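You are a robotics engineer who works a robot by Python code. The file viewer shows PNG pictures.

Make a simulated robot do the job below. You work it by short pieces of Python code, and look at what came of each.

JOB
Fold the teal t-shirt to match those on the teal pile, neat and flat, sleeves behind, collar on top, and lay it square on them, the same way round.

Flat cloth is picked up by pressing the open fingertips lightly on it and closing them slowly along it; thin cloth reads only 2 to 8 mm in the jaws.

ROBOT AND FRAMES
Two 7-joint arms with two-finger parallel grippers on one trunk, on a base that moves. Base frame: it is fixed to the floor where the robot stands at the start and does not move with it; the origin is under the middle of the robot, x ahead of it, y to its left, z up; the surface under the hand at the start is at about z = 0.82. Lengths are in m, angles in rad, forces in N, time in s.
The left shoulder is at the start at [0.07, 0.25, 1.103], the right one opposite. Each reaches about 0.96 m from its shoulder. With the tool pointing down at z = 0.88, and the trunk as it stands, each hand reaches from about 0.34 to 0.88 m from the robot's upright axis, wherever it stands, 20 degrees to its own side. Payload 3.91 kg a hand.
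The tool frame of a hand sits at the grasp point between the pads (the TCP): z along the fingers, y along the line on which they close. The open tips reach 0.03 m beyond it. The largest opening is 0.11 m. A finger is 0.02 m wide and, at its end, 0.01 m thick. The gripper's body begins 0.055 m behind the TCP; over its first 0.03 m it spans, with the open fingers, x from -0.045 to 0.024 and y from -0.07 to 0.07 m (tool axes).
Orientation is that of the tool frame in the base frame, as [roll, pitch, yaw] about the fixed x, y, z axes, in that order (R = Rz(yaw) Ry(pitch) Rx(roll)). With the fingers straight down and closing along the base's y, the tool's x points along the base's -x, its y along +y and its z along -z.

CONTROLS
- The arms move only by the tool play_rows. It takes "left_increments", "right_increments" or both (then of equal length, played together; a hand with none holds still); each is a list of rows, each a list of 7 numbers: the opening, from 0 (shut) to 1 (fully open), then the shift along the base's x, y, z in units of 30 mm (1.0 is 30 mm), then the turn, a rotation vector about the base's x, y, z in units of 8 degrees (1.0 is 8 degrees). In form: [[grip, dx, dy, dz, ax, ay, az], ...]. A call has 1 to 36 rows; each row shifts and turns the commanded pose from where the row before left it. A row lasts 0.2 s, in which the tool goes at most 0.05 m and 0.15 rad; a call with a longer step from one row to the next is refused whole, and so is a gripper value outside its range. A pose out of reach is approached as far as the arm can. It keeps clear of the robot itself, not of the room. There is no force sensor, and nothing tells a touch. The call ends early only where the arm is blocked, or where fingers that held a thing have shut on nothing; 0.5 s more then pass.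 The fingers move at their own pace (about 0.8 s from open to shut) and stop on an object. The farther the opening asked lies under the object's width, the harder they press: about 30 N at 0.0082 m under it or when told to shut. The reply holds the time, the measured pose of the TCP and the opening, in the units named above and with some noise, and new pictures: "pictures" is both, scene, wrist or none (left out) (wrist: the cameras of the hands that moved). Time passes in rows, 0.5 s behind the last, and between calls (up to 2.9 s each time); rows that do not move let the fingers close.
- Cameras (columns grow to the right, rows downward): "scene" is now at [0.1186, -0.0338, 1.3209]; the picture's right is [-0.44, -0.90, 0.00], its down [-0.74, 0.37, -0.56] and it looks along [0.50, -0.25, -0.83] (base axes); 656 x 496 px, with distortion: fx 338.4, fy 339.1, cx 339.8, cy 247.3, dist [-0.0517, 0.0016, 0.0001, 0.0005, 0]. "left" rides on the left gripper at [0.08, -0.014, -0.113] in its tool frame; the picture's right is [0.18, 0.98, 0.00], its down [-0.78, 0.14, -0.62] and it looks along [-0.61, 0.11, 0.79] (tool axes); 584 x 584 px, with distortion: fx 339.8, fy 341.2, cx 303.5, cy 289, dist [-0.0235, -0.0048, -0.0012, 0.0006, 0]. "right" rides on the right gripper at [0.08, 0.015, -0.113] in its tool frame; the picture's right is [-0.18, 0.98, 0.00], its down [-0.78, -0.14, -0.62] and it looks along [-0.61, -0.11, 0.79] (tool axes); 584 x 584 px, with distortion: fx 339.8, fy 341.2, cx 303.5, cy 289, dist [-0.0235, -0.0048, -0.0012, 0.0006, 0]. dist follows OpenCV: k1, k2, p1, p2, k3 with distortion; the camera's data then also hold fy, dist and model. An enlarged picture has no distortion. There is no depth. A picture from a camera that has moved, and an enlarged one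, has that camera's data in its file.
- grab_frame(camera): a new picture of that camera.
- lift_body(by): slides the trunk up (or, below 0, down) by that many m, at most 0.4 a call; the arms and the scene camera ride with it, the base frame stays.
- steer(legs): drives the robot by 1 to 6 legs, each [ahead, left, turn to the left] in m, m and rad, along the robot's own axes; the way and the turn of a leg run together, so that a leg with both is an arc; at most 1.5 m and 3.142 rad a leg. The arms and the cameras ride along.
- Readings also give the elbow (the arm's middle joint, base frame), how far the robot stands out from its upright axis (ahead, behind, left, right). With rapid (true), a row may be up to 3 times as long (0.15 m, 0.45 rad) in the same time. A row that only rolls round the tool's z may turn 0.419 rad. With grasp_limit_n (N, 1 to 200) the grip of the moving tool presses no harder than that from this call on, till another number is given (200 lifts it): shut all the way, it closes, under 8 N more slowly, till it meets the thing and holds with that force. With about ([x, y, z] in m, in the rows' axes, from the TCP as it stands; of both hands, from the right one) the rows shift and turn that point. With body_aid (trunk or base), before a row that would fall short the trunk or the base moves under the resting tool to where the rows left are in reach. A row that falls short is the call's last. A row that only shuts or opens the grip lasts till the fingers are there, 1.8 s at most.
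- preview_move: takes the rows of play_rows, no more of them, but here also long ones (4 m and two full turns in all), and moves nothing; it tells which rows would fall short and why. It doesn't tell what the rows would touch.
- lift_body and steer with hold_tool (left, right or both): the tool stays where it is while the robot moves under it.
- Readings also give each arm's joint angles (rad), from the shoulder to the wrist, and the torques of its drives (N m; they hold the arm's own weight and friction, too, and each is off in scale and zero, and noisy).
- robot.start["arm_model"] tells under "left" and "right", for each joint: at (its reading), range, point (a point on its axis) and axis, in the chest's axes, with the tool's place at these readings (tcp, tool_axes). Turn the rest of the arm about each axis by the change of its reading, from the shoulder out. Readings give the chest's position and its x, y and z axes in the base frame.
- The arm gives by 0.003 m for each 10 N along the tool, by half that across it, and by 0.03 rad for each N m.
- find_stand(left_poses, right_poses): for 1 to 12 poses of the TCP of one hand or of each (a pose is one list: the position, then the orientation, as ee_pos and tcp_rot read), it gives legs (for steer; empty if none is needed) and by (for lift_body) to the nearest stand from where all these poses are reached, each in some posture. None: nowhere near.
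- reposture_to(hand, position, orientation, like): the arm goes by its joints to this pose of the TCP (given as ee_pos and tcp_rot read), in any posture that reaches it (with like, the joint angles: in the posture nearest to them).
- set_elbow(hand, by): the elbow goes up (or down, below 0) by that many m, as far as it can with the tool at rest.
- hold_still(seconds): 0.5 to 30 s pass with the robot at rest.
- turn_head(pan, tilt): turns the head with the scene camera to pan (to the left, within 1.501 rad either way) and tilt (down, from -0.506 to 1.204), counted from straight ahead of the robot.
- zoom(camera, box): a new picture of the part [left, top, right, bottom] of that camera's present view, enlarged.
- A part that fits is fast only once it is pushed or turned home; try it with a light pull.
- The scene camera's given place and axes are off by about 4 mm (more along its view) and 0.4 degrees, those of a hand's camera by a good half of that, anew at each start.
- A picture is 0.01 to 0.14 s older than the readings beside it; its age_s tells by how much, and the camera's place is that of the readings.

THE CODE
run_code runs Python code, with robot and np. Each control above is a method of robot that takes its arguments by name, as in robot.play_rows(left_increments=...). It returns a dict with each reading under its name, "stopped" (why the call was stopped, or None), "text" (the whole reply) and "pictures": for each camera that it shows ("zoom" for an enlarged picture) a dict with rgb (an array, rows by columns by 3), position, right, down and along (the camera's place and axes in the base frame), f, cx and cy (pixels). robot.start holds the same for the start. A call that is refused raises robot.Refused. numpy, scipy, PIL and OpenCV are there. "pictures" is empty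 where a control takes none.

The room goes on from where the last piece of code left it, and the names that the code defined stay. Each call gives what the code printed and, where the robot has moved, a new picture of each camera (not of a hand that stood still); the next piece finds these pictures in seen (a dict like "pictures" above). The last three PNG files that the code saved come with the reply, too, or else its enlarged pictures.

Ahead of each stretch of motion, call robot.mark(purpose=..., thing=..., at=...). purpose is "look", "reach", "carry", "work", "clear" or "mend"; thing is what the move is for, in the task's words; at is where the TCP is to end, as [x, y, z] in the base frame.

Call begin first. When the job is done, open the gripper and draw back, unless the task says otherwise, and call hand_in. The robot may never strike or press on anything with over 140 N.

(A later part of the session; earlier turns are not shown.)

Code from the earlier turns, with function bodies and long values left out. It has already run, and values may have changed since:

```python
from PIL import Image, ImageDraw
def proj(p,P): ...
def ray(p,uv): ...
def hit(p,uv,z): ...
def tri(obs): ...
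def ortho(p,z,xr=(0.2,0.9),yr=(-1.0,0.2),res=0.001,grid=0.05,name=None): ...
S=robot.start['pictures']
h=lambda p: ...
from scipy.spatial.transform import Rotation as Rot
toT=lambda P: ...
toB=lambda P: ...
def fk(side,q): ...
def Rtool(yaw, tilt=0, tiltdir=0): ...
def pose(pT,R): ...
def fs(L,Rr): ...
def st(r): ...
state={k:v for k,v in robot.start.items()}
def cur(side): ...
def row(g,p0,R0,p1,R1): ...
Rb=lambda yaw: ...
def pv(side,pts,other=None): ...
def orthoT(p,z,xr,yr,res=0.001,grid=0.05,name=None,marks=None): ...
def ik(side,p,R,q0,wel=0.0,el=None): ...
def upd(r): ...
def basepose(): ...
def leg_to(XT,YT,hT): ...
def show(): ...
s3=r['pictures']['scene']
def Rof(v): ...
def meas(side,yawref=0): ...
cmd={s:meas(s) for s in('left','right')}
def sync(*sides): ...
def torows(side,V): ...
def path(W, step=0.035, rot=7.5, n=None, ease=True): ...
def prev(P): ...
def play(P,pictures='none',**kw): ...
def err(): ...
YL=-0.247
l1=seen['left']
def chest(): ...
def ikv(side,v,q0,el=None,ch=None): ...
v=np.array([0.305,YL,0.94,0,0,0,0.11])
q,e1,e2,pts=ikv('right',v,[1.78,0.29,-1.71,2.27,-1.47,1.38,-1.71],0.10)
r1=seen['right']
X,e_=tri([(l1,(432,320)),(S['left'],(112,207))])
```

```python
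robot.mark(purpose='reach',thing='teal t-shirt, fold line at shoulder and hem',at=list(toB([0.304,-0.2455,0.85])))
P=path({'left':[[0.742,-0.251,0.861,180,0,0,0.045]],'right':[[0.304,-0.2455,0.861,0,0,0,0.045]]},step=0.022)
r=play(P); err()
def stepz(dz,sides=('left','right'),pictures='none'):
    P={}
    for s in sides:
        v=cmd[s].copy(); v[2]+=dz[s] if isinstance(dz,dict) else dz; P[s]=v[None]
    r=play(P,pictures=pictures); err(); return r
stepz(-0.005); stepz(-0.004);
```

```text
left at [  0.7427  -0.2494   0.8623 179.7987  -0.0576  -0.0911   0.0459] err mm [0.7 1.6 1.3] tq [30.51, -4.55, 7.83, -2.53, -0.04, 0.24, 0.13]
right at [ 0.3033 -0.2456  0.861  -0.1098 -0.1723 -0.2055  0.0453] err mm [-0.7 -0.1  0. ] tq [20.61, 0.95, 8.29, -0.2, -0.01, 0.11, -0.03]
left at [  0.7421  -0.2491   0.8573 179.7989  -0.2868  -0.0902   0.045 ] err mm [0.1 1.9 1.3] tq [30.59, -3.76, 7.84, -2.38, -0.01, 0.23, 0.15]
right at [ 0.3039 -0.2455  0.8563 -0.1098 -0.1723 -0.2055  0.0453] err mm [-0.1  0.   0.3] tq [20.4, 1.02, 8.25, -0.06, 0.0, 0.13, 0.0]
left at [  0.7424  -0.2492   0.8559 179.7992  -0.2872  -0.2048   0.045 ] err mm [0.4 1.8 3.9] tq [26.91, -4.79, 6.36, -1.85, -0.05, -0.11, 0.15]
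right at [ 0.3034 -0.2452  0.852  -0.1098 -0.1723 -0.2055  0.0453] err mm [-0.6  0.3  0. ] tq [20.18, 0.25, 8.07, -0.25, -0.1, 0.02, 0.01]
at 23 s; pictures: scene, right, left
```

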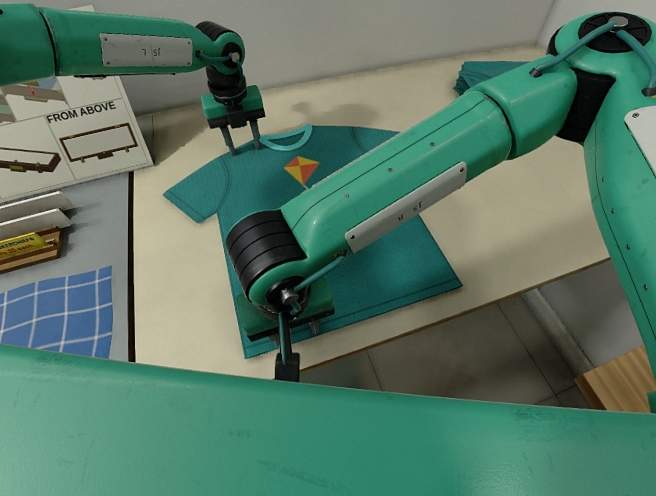

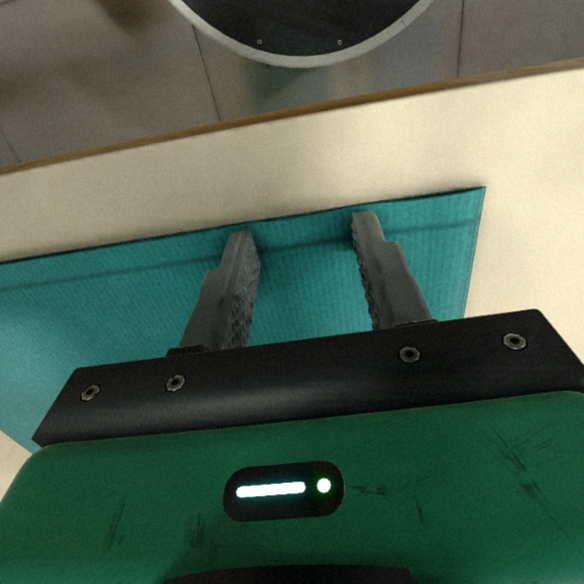

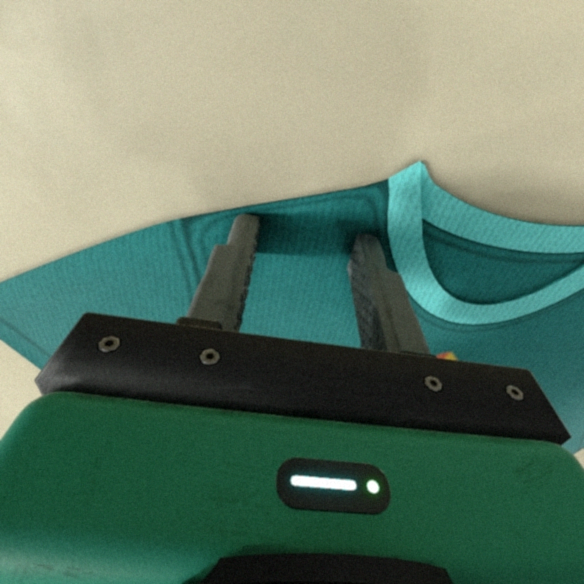

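```python
stepz(-0.003,('right',));
```

```text
left at [  0.7424  -0.2492   0.8559 179.7992  -0.2872  -0.2048   0.045 ] err mm [0.4 1.8 3.9] tq [27.03, -4.94, 6.54, -1.95, -0.11, -0.23, 0.19]
right at [ 0.3034 -0.2451  0.8505 -0.1098 -0.1723 -0.2055  0.045 ] err mm [-0.6  0.4  1.5] tq [18.6, 0.48, 6.86, 0.29, -0.01, -0.08, -0.02]
at 23 s; pictures: scene
```

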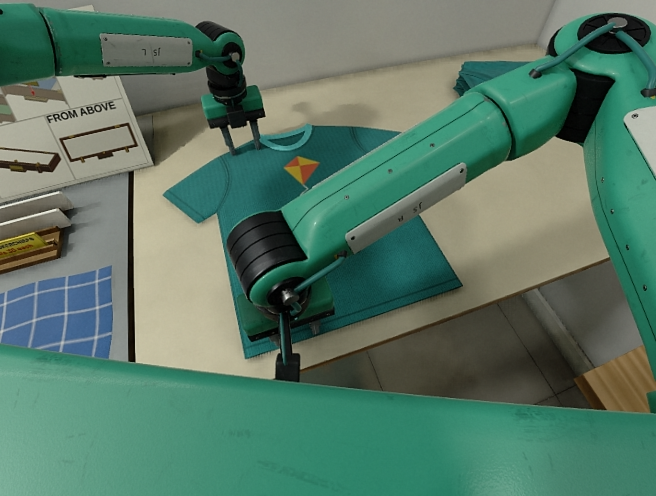

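```python
def grip(ws,sides=('left','right'),**kw):
    P={}
    for s in sides:
        V=np.repeat(cmd[s][None],len(ws),0); V[:,6]=ws; P[s]=V
    r=play(P,**kw); err(); return r
robot.mark(purpose='work',thing='teal t-shirt: pinch the fold line',at=list(toB(cmd['right'][:3])))
grip([0.036,0.027,0.018,0.009,0.0]);
```

```text
left at [  0.7423  -0.2503   0.8563 180.028   -0.1718  -0.0913   0.0037] err mm [0.3 0.7 4.3] tq [27.69, -3.66, 6.62, -2.22, -0.27, 0.21, 0.17]
right at [ 0.3033 -0.2451  0.8504 -0.1674  0.1718 -0.0238  0.0037] err mm [-0.7  0.4  1.4] tq [19.53, 0.18, 6.79, 0.53, 0.16, 0.19, 0.0]
at 25 s; pictures: scene, right, left
```

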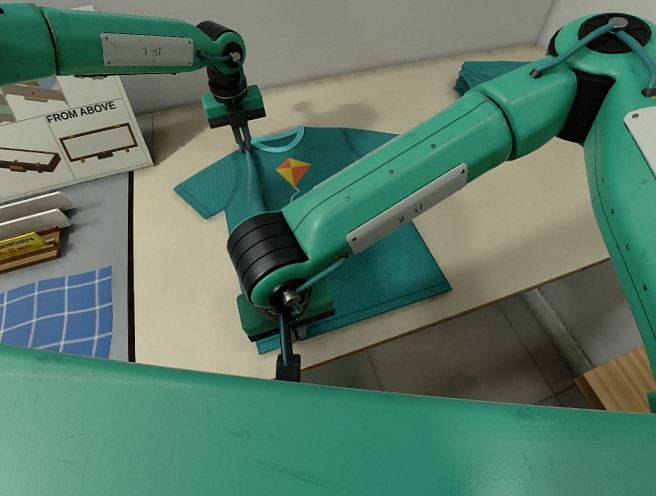

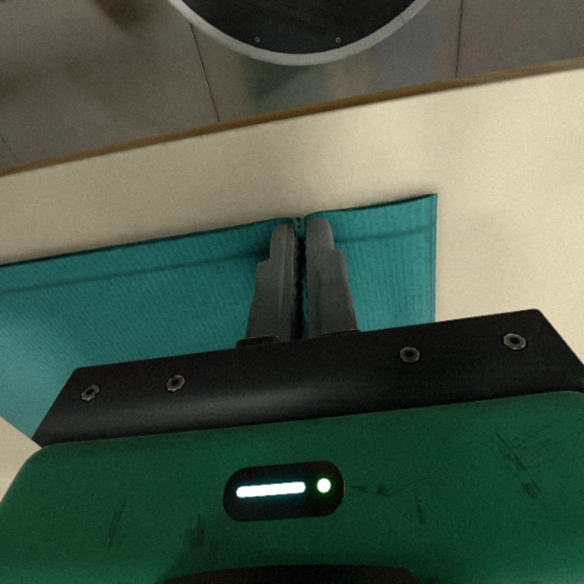

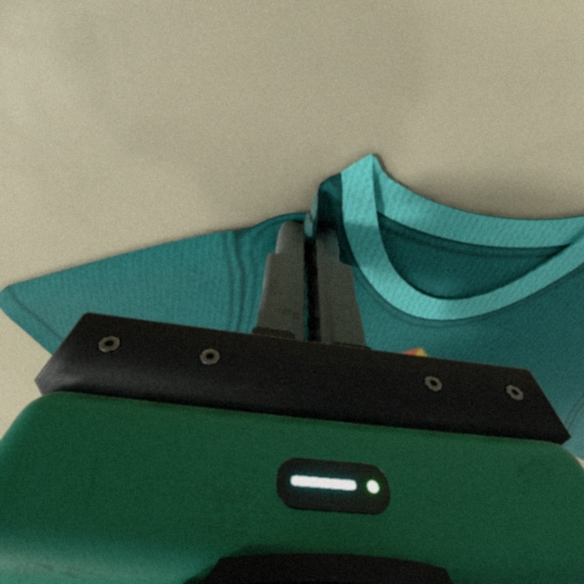

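```python
robot.zoom(camera='right',box=[240,170,360,290]);robot.zoom(camera='left',box=[250,140,390,280]);robot.zoom(camera='scene',box=[160,110,340,250]);
```

```text
at 25 s; pictures: 124_zoom.png, 125_zoom.png, 126_zoom.png
```

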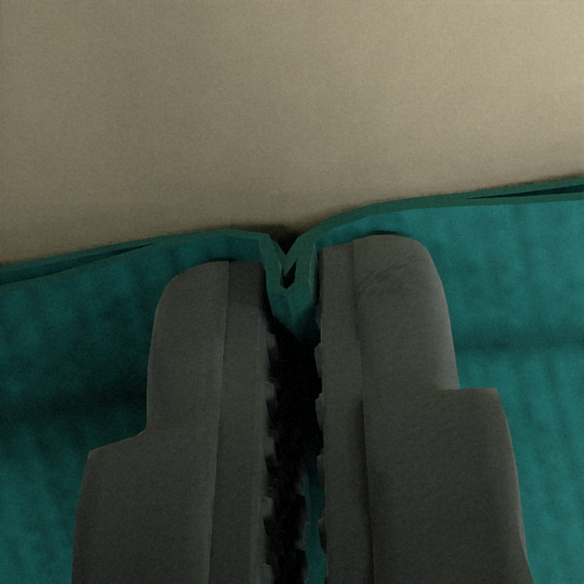

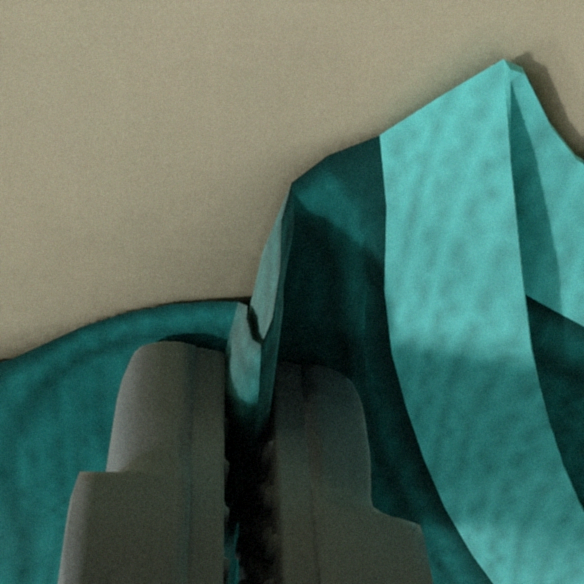

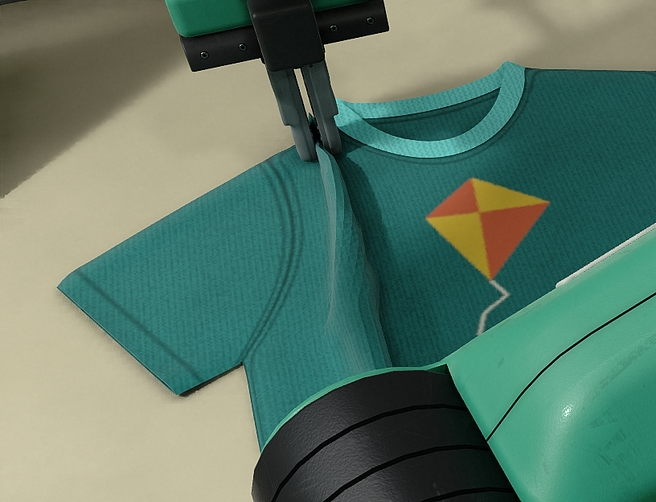

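```python
ZL,ZR=0.8560,0.8505   # told TCP heights at which the tips press the cloth on the table
def both(X0,X1,Y,hh,w=0):
    return [X1,Y-0.0045,ZL-0.0015+hh,180,0,0,w],[X0,Y,ZR+hh,0,0,0,w]
W=[both(0.303,0.743,-0.2455,0.03),both(0.302,0.744,-0.235,0.20),both(0.302,0.744,-0.215,0.385)]
P=path({'left':[w[0] for w in W],'right':[w[1] for w in W]},step=0.024)
print(len(P['left']),prev(P))
```

```text
18 every row is in reach
at 25 s; pictures: scene
```

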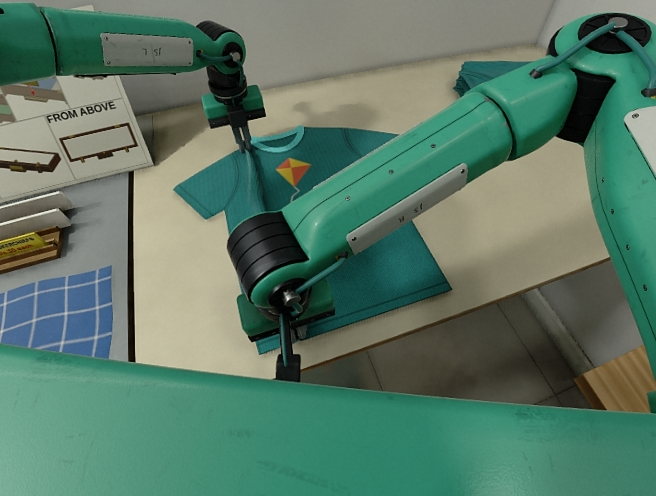

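```python
robot.mark(purpose='work',thing='teal t-shirt: lift by the fold line to turn it over',at=list(toB(P['right'][-1][:3])))
r=play(P); err(); show()
```

```text
left at [  0.7442  -0.2181   1.2413 180.0276  -0.2865   0.0911   0.0037] err mm [0.2 1.4 1.8] tq [28.48, -6.46, 6.24, -4.36, -0.33, -0.14, 0.2]
right at [ 0.3015 -0.2139  1.2356  0.062   0.1144  0.206   0.0037] err mm [-0.5  1.1  0.1] tq [17.32, 4.54, 7.64, -4.78, 0.31, 0.15, -0.02]
left T [ 0.7442 -0.2181  1.2413] yaw -180.0 z [-0.005  0.002 -1.   ] w 0.0037 q [2.274, 0.503, -2.033, 0.993, -1.016, 1.834, 0.857] elb [0.49 0.04 1.33]
right T [ 0.3015 -0.2139  1.2356] yaw 0.1 z [ 0.002  0.004 -1.   ] w 0.0037 q [2.199, -0.003, -1.201, 1.737, -0.881, 1.758, -1.649] elb [ 0.25 -0.57  1.34]
base (array([-0.0041, -0.2007]), np.float64(-25.010423775835996)) chest z 1.103 t 30.1 stopped None
at 30 s; pictures: scene, right, left
```

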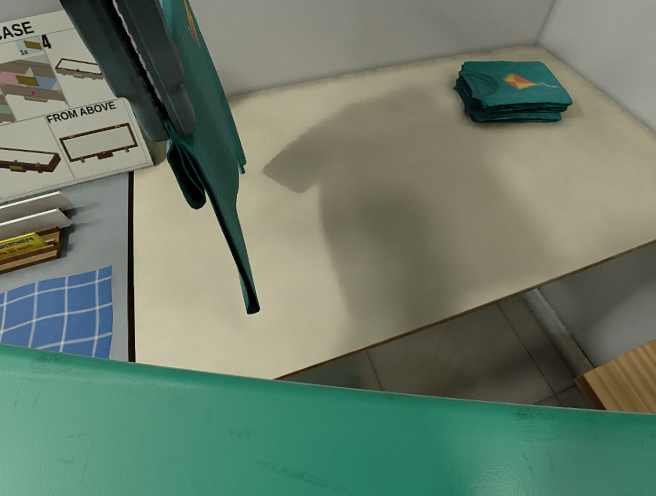

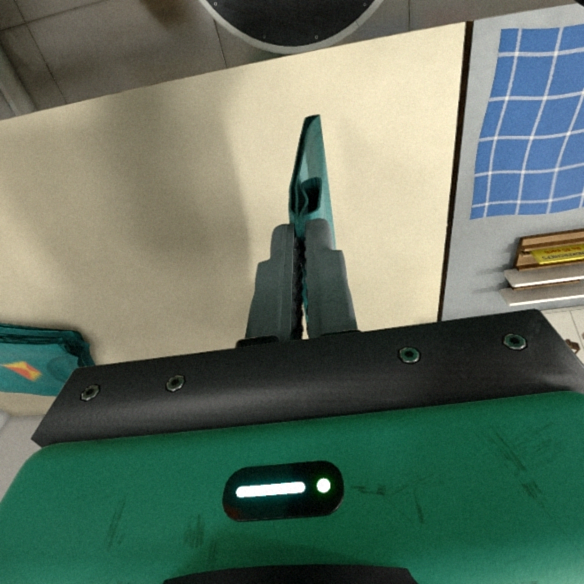

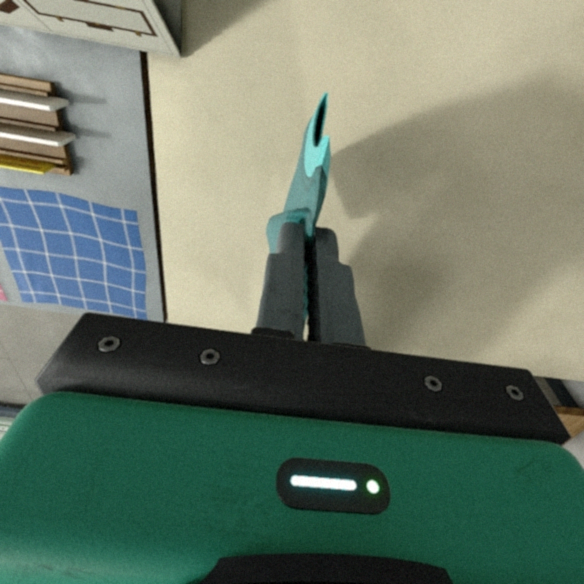

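```python
W=[both(0.302,0.744,-0.245,0.355),both(0.302,0.744,-0.30,0.305),both(0.302,0.744,-0.44,0.17)]
P=path({'left':[w[0] for w in W],'right':[w[1] for w in W]},step=0.024)
t=prev(P); print(len(P['left']),t)
if t.startswith('every'):
    robot.mark(purpose='work',thing='teal t-shirt: lay it face down with one side folded',at=list(toB(P['right'][-1][:3])))
    r=play(P); err(); show()
```

```text
14 every row is in reach
left at [  0.7446  -0.4426   1.026  180.0278  -0.0573  -0.0234   0.0037] err mm [0.6 1.9 1.5] tq [35.38, -1.92, 5.51, -4.31, -0.17, 0.09, 0.16]
right at [ 0.3026 -0.4397  1.0203 -0.1101 -0.0004 -0.2058  0.0037] err mm [ 0.6  0.3 -0.2] tq [19.86, -1.54, 7.55, -2.48, 0.14, 0.21, -0.03]
left T [ 0.7446 -0.4426  1.026 ] yaw -180.0 z [-0.001 -0.    -1.   ] w 0.0037 q [1.899, 0.11, -2.04, 0.752, -1.037, 1.531, 0.99] elb [ 0.52 -0.14  1.22]
right T [ 0.3026 -0.4397  1.0203] yaw -0.1 z [-0.    -0.004 -1.   ] w 0.0037 q [1.787, 0.586, -1.436, 2.276, -1.274, 1.648, -1.864] elb [ 0.17 -0.78  1.18]
base (array([-0.0041, -0.2007]), np.float64(-25.010423775835996)) chest z 1.1027 t 34.8 stopped None
at 35 s; pictures: scene, right, left
```

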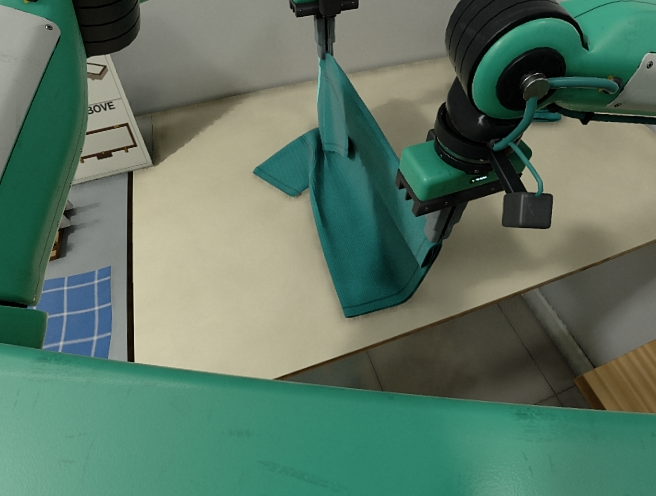

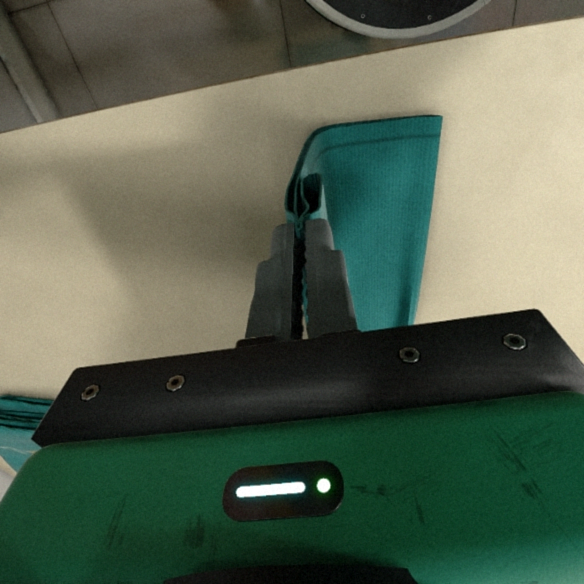

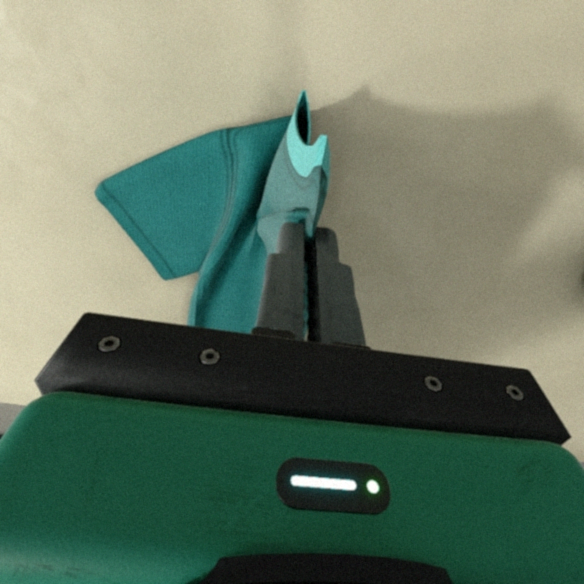

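```python
orthoT(seen['scene'],0.818,(0.24,0.84),(-0.70,-0.1),0.0007,name='a.png');
orthoT(seen['left'],0.828,(0.44,0.84),(-0.60,-0.15),0.0005,name='b.png');
zz_=robot.zoom(camera='scene',box=[230,40,460,330])['pictures']['zoom']; Image.fromarray(zz_['rgb']).save('c.png')
```

```text
at 35 s; pictures: a.png, b.png, c.png
```

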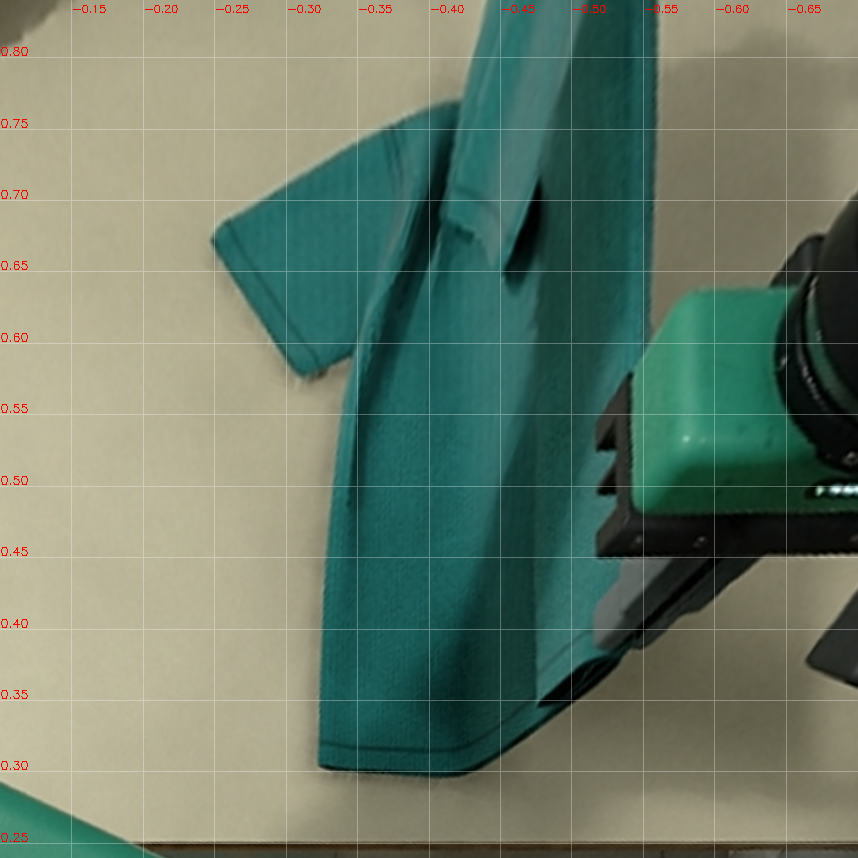

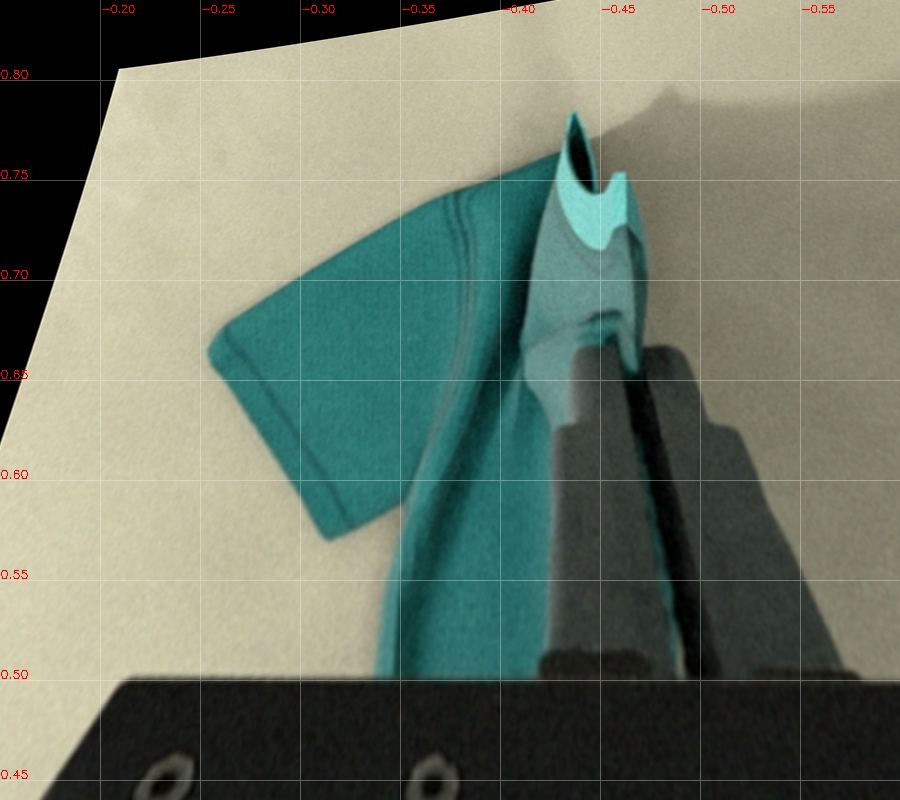

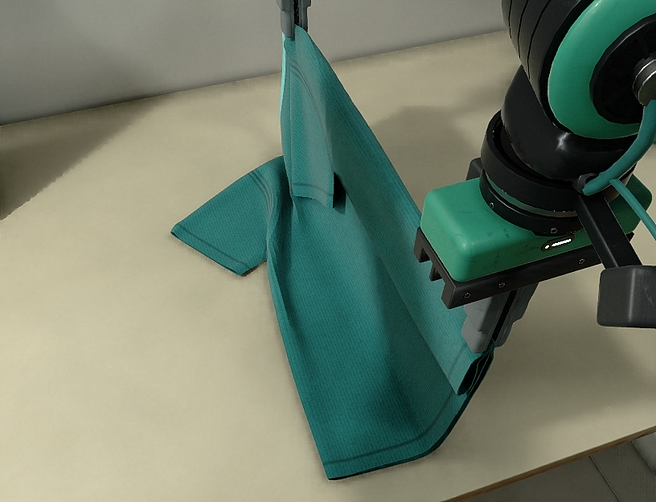

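```python
lg=leg_to(0.0,-0.35,-25); print(lg)
robot.mark(purpose='work',thing='teal t-shirt: lay it face down with one side folded',at=list(toB([0.302,-0.63,0.86])))
r=upd(robot.steer(legs=[lg],hold_tool='both')); show(); err()
W=[both(0.302,0.744,-0.50,0.125),both(0.302,0.744,-0.58,0.05),both(0.302,0.744,-0.612,0.02),both(0.302,0.744,-0.63,0.009)]
```

```text
[0.06684552493992567, -0.1336090131834897, 0.000181929208827869]
left T [ 0.7444 -0.4407  1.0254] yaw -180.0 z [ 0. -0. -1.] w 0.0037 q [2.04, 0.496, -2.103, 1.248, -1.087, 1.44, 1.044] elb [ 0.54 -0.13  1.26]
right T [ 0.3023 -0.4388  1.0207] yaw -0.1 z [-0.    -0.004 -1.   ] w 0.0037 q [1.845, 0.162, -1.447, 2.176, -1.257, 1.557, -1.546] elb [ 0.29 -0.81  1.21]
base (array([ 0.0012, -0.3484]), np.float64(-24.953127996322912)) chest z 1.1024 t 39.2 stopped None
left at [  0.7444  -0.4407   1.0254 180.0278   0.      -0.0233   0.0037] err mm [0.4 3.8 0.9] tq [31.82, -4.33, 7.4, -3.52, -0.33, -0.01, 0.16]
right at [ 0.3023 -0.4388  1.0207 -0.1101 -0.0004 -0.2058  0.0037] err mm [0.3 1.2 0.2] tq [19.59, 1.41, 8.07, -2.52, 0.2, 0.13, -0.02]
at 39 s; pictures: scene
```

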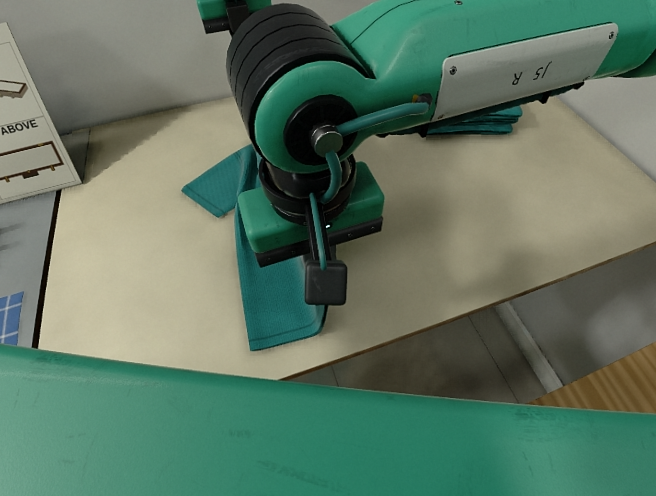

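```python
cmd['left'][1]+=0.002; cmd['right'][1]+=0.001
P=path({'left':[w[0] for w in W],'right':[w[1] for w in W]},step=0.022)
t=prev(P); print(len(P['left']),t)
if t.startswith('every'):
    r=play(P); err(); show()
    orthoT(robot.grab_frame(camera='scene')['pictures']['scene'],0.819,(0.24,0.84),(-0.80,-0.2),0.0007,name='a.png');
```

```text
13 every row is in reach
left at [  0.7435  -0.6343   0.8648 180.0277   0.1146  -0.0912   0.0037] err mm [-0.5  0.2  1.3] tq [36.34, -2.19, 4.75, -3.74, -0.26, -0.1, 0.2]
right at [ 0.3013 -0.6315  0.859  -0.1101 -0.0004 -0.2058  0.0037] err mm [-0.7 -1.5 -0.5] tq [20.45, -0.92, 7.45, 0.88, 0.1, 0.28, 0.05]
left T [ 0.7435 -0.6343  0.8648] yaw -180.0 z [ 0.002 -0.002 -1.   ] w 0.0037 q [1.655, -0.005, -2.068, 0.618, -1.11, 1.356, 0.988] elb [ 0.52 -0.34  1.13]
right T [ 0.3013 -0.6315  0.859 ] yaw -0.1 z [-0.    -0.004 -1.   ] w 0.0037 q [1.571, 0.707, -1.742, 2.325, -1.693, 1.452, -1.948] elb [ 0.14 -0.96  1.1 ]
base (array([ 0.0011, -0.3484]), np.float64(-24.953127996322912)) chest z 1.1023 t 42.5 stopped None
at 43 s; pictures: scene, right, left, a.png
```

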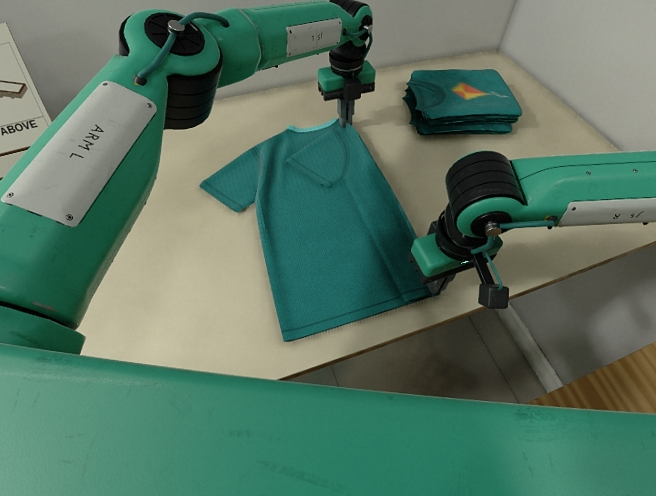

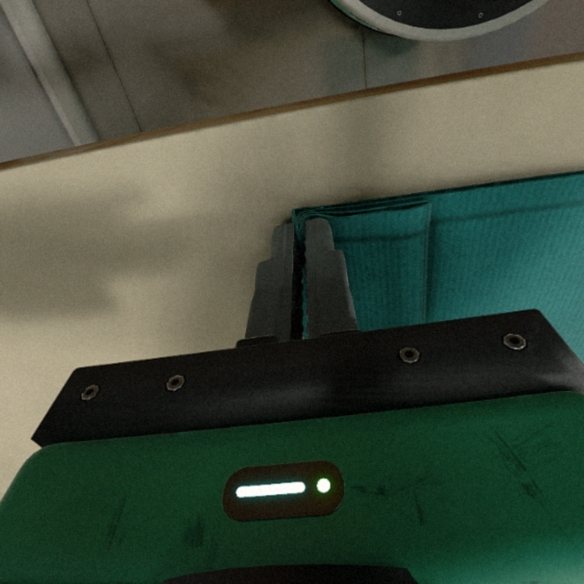

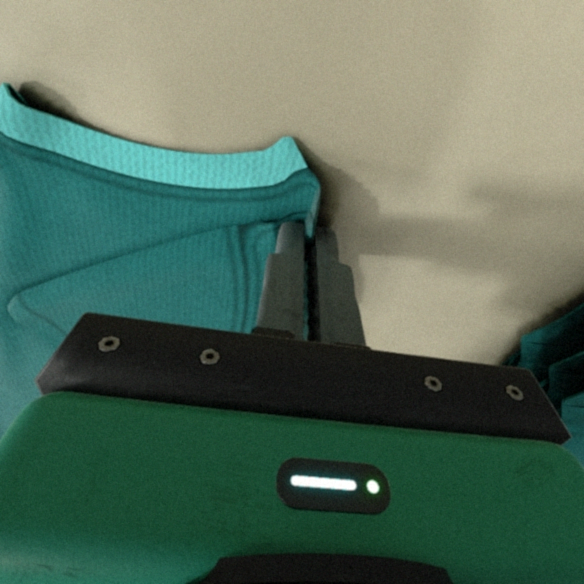

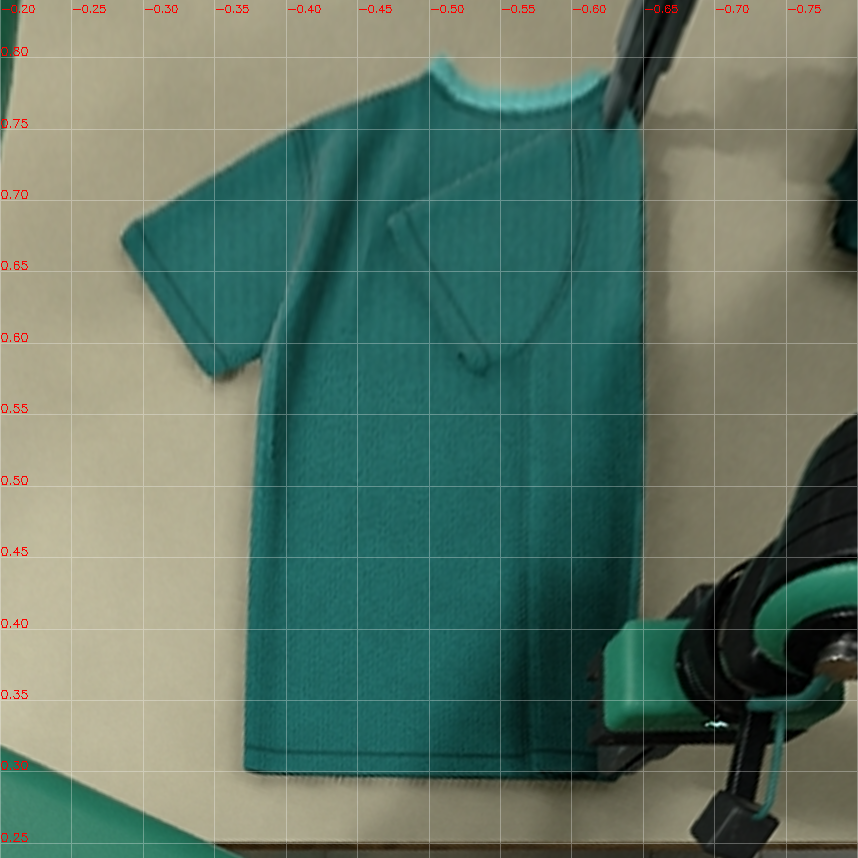

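```python
L,R_=cmd['left'].copy(),cmd['right'].copy()
def off(v,dx=0,dy=0,dz=0,w=None,yaw=None):
    v=np.array(v,float).copy(); v[:3]+=[dx,dy,dz]
    if w is not None: v[6]=w
    if yaw is not None: v[3]=yaw
    return v
robot.mark(purpose='clear',thing='teal t-shirt: let go of the first fold',at=list(toB(R_[:3]+[0,-0.012,0.06])))
P={'left':np.array([off(L,0,-0.004,0,0.018),off(L,0,-0.010,0,0.036),off(L,0,-0.012,0.002,0.04),off(L,0,-0.012,0.02,0.04),off(L,-0.003,-0.005,0.05,0.04)]),
   'right':np.array([off(R_,0,-0.004,0,0.018),off(R_,0,-0.010,0,0.036),off(R_,0,-0.012,0.002,0.04),off(R_,0,-0.012,0.02,0.04),off(R_,0,-0.005,0.05,0.04)])}
sv={s:cmd[s].copy() for s in cmd}
for s in P: cmd[s]=P[s][-1]
P2=path({'left':[[0.72,-0.56,0.935,180,0,0,0.036],[0.672,-0.315,0.905,180,0,0,0.036]],'right':[[0.305,-0.57,0.93,0,0,0,0.036],[0.312,-0.395,0.90,0,0,0,0.036]]},step=0.04)
cmd.update(sv)
PP={s:np.vstack([P[s],P2[s]]) for s in P}
t=prev(PP); print(t)
if t.startswith('every'):
    r=play(P)
    robot.mark(purpose='reach',thing='teal t-shirt: second sleeve and hem corner',at=list(toB(P2['right'][-1][:3])))
    r=play(P2,pictures='both'); err(); show()
    pc=r['pictures']
    orthoT(pc['scene'],0.819,(0.24,0.84),(-0.80,-0.2),0.0007,name='a.png');
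    orthoT(pc['left'],0.828,(0.56,0.84),(-0.70,-0.2),0.0005,name='b.png');
    orthoT(pc['right'],0.823,(0.24,0.50),(-0.70,-0.25),0.0005,name='c.png');
```

```text
every row is in reach
left at [  0.671   -0.3141   0.9061 180.028    0.2291   0.0914   0.0369] err mm [-1.   0.9  1.1] tq [24.5, -6.78, 8.52, -1.12, -0.14, 0.14, 0.21]
right at [ 0.3108 -0.3945  0.9003 -0.1104  0.1141 -0.2634  0.0366] err mm [-1.2  0.5  0.3] tq [21.01, 0.84, 8.58, -0.19, -0.01, 0.13, 0.01]
left T [ 0.671  -0.3141  0.9061] yaw -180.0 z [ 0.004  0.002 -1.   ] w 0.0369 q [1.995, 0.874, -2.162, 1.759, -1.353, 1.272, 1.208] elb [0.52 0.01 1.2 ]
right T [ 0.3108 -0.3945  0.9003] yaw -0.1 z [ 0.002 -0.005 -1.   ] w 0.0366 q [1.658, 0.014, -1.658, 2.136, -1.548, 1.457, -1.457] elb [ 0.33 -0.76  1.14]
base (array([ 0.0011, -0.3483]), np.float64(-24.953127996322912)) chest z 1.1018 t 47.9 stopped None
at 48 s; pictures: scene, right, left, a.png, b.png, c.png
```

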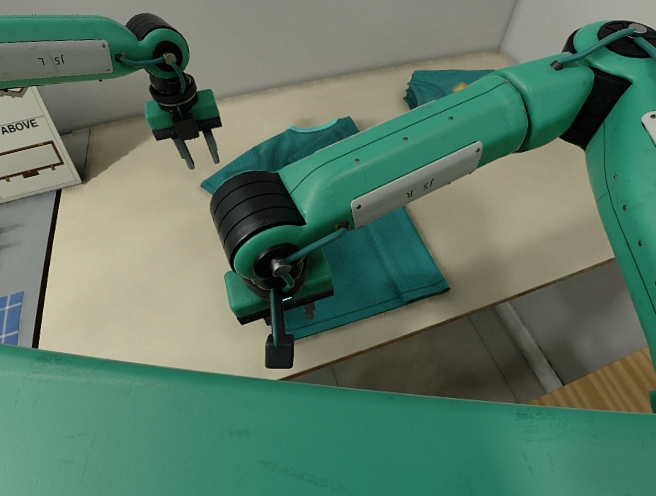

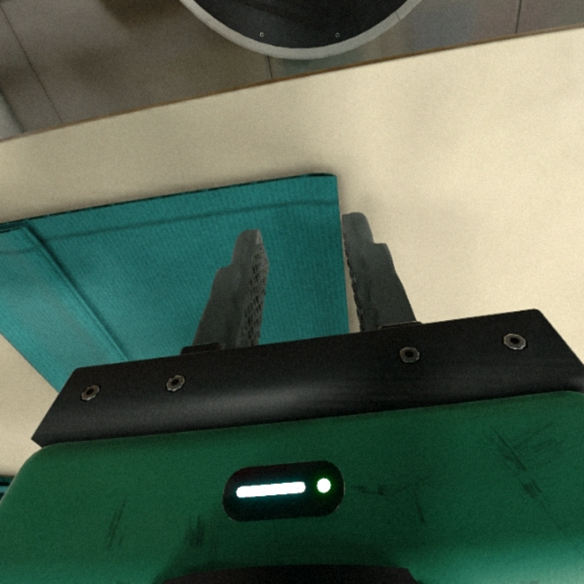

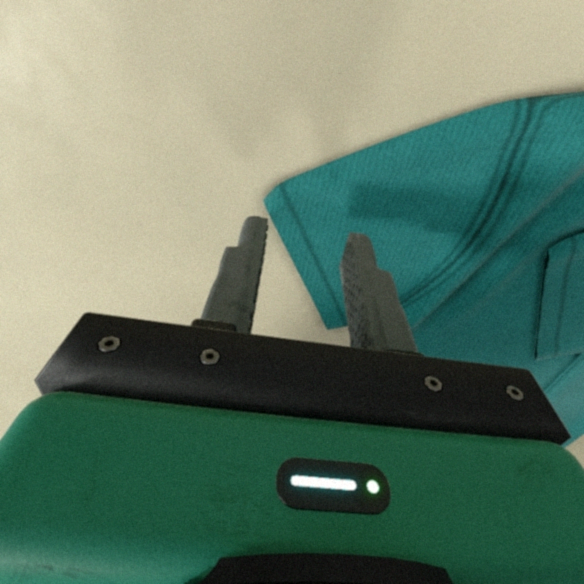

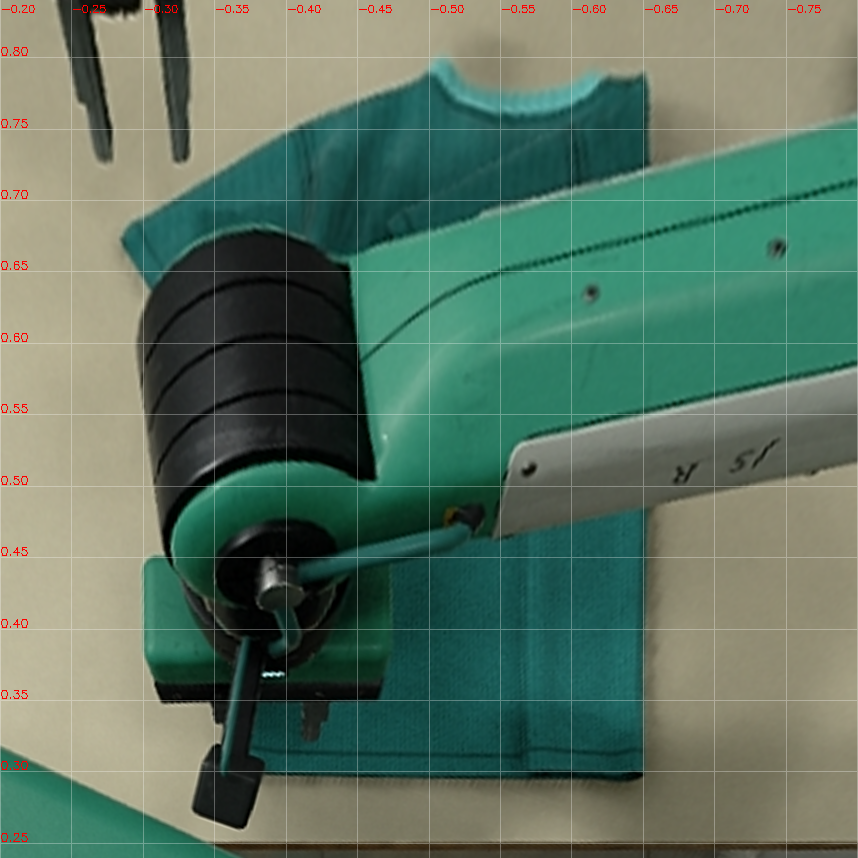

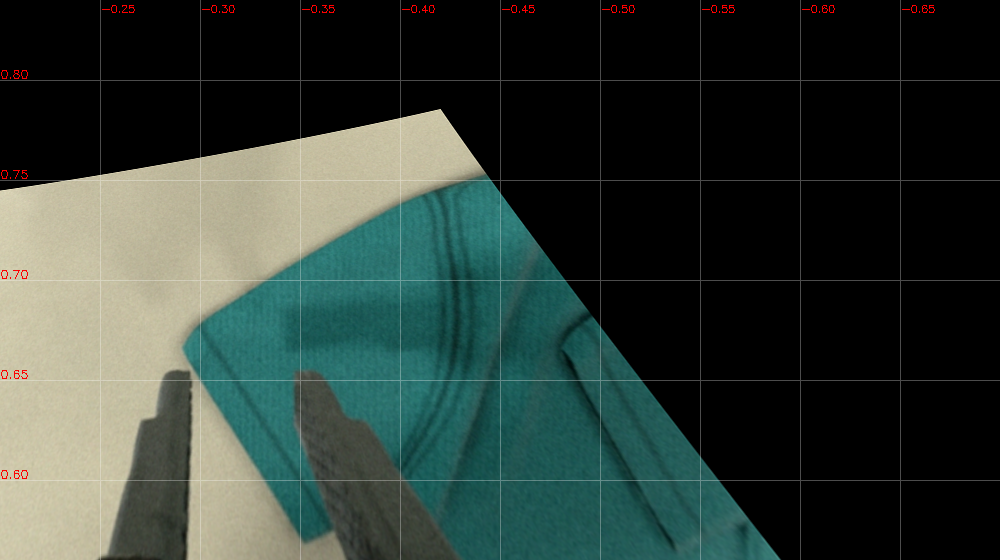

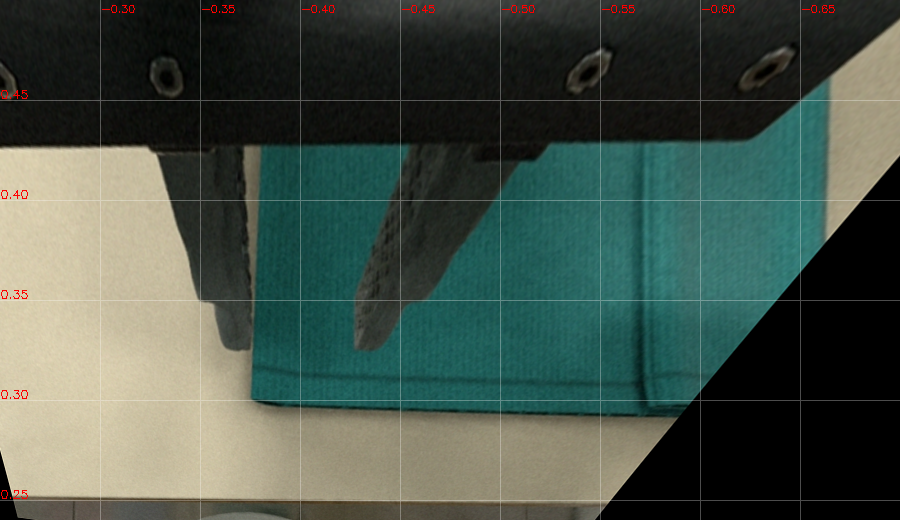

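```python
P=path({'left':[[0.666,-0.317,0.862,180,0,0,0.036],[0.666,-0.317,0.852,180,0,0,0.036]],'right':[[0.314,-0.3985,0.859,0,0,0,0.036],[0.314,-0.3985,0.849,0,0,0,0.036]]},step=0.016)
print(len(P['left']))
robot.mark(purpose='reach',thing='teal t-shirt: second sleeve and hem corner',at=list(toB(P['right'][-1][:3])))
r=play(P); err()
```

```text
5
left at [  0.6656  -0.3167   0.8558 179.9131   0.229   -0.0916   0.0357] err mm [-0.4  0.3  3.8] tq [20.33, -5.57, 5.9, -0.65, -0.26, 0.03, 0.21]
right at [ 0.3124 -0.3989  0.8497 -0.1105  0.1139 -0.378   0.0357] err mm [-1.6 -0.4  0.7] tq [19.63, -0.7, 7.91, -0.06, -0.03, 0.14, -0.03]
at 50 s; pictures: scene, right, left
```

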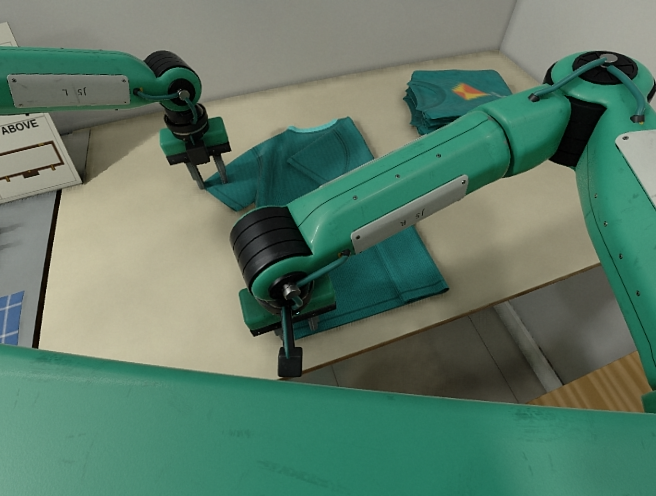

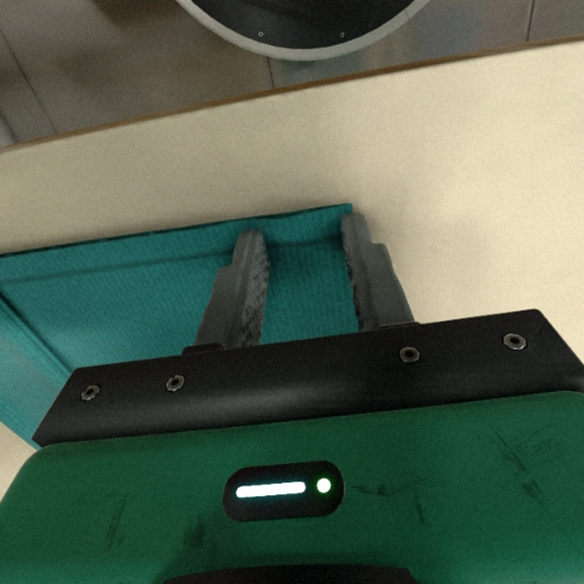

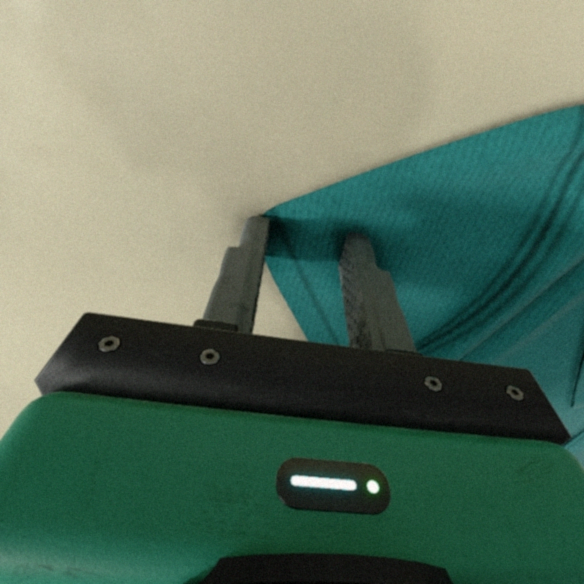

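```python
L,R_=cmd['left'].copy(),cmd['right'].copy()
ws=[0.036,0.027,0.018,0.009,0.0,0.0]
P={'left':np.array([off(L,0,0,0.0005,w) for w in ws]),'right':np.array([off(R_,0,dy,-0.001,w) for w,dy in zip(ws,[-0.001,-0.005,-0.009,-0.012,-0.013,-0.013])])}
robot.mark(purpose='work',thing='teal t-shirt: pinch the second sleeve and hem corner',at=list(toB(P['right'][-1][:3])))
r=play(P); err()
robot.zoom(camera='right',box=[240,160,380,300]);robot.zoom(camera='left',box=[240,150,400,310]);
```

```text
left at [  0.6659  -0.3168   0.856  179.9132   0.0001   0.0913   0.0031] err mm [-0.1  0.2  3.5] tq [21.9, -5.8, 6.3, -0.87, -0.13, 0.22, 0.18]
right at [ 0.3132 -0.4112  0.8495 -0.11   -0.1148 -0.091   0.0034] err mm [-0.8  0.3  1.5] tq [19.77, 0.2, 6.64, 0.5, 0.02, 0.27, 0.0]
at 51 s; pictures: scene, right, left, 148_zoom.png, 149_zoom.png
```

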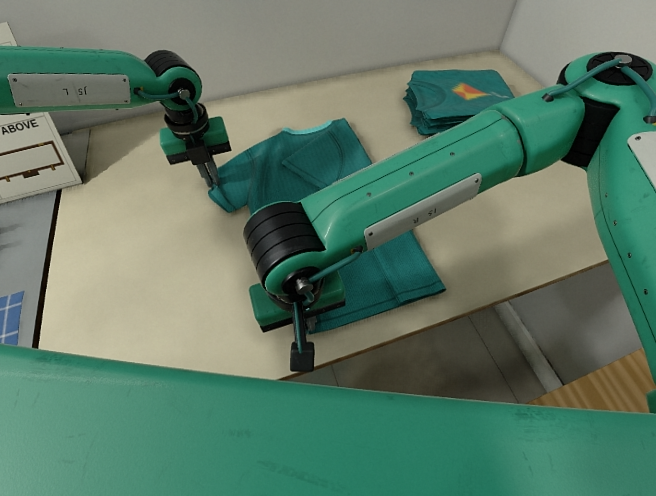

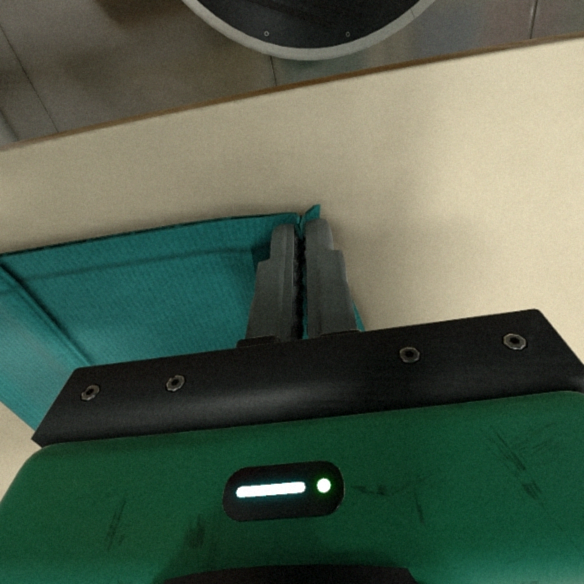

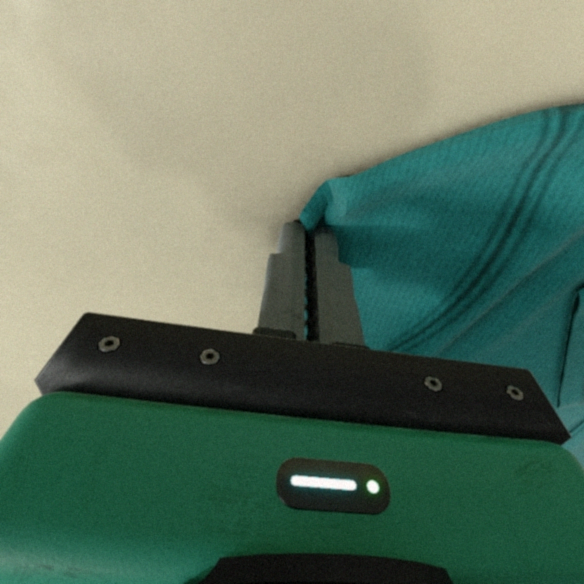

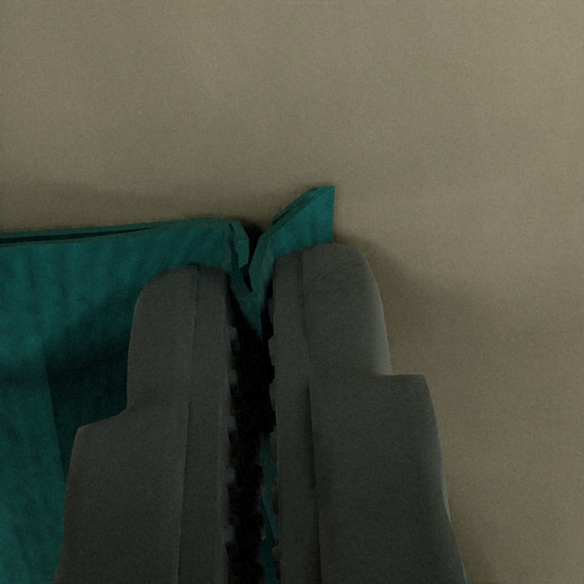

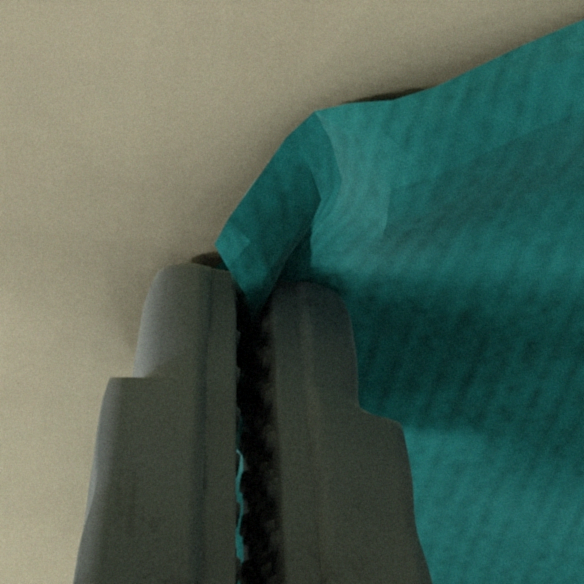

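```python
orthoT(seen['scene'],0.819,(0.24,0.84),(-0.80,-0.2),0.0007,name='a.png');
orthoT(seen['right'],0.824,(0.24,0.44),(-0.70,-0.30),0.0005,name='c.png');
orthoT(seen['left'],0.829,(0.56,0.80),(-0.60,-0.25),0.0005,name='b.png');
```

```text
at 51 s; pictures: a.png, c.png, b.png
```

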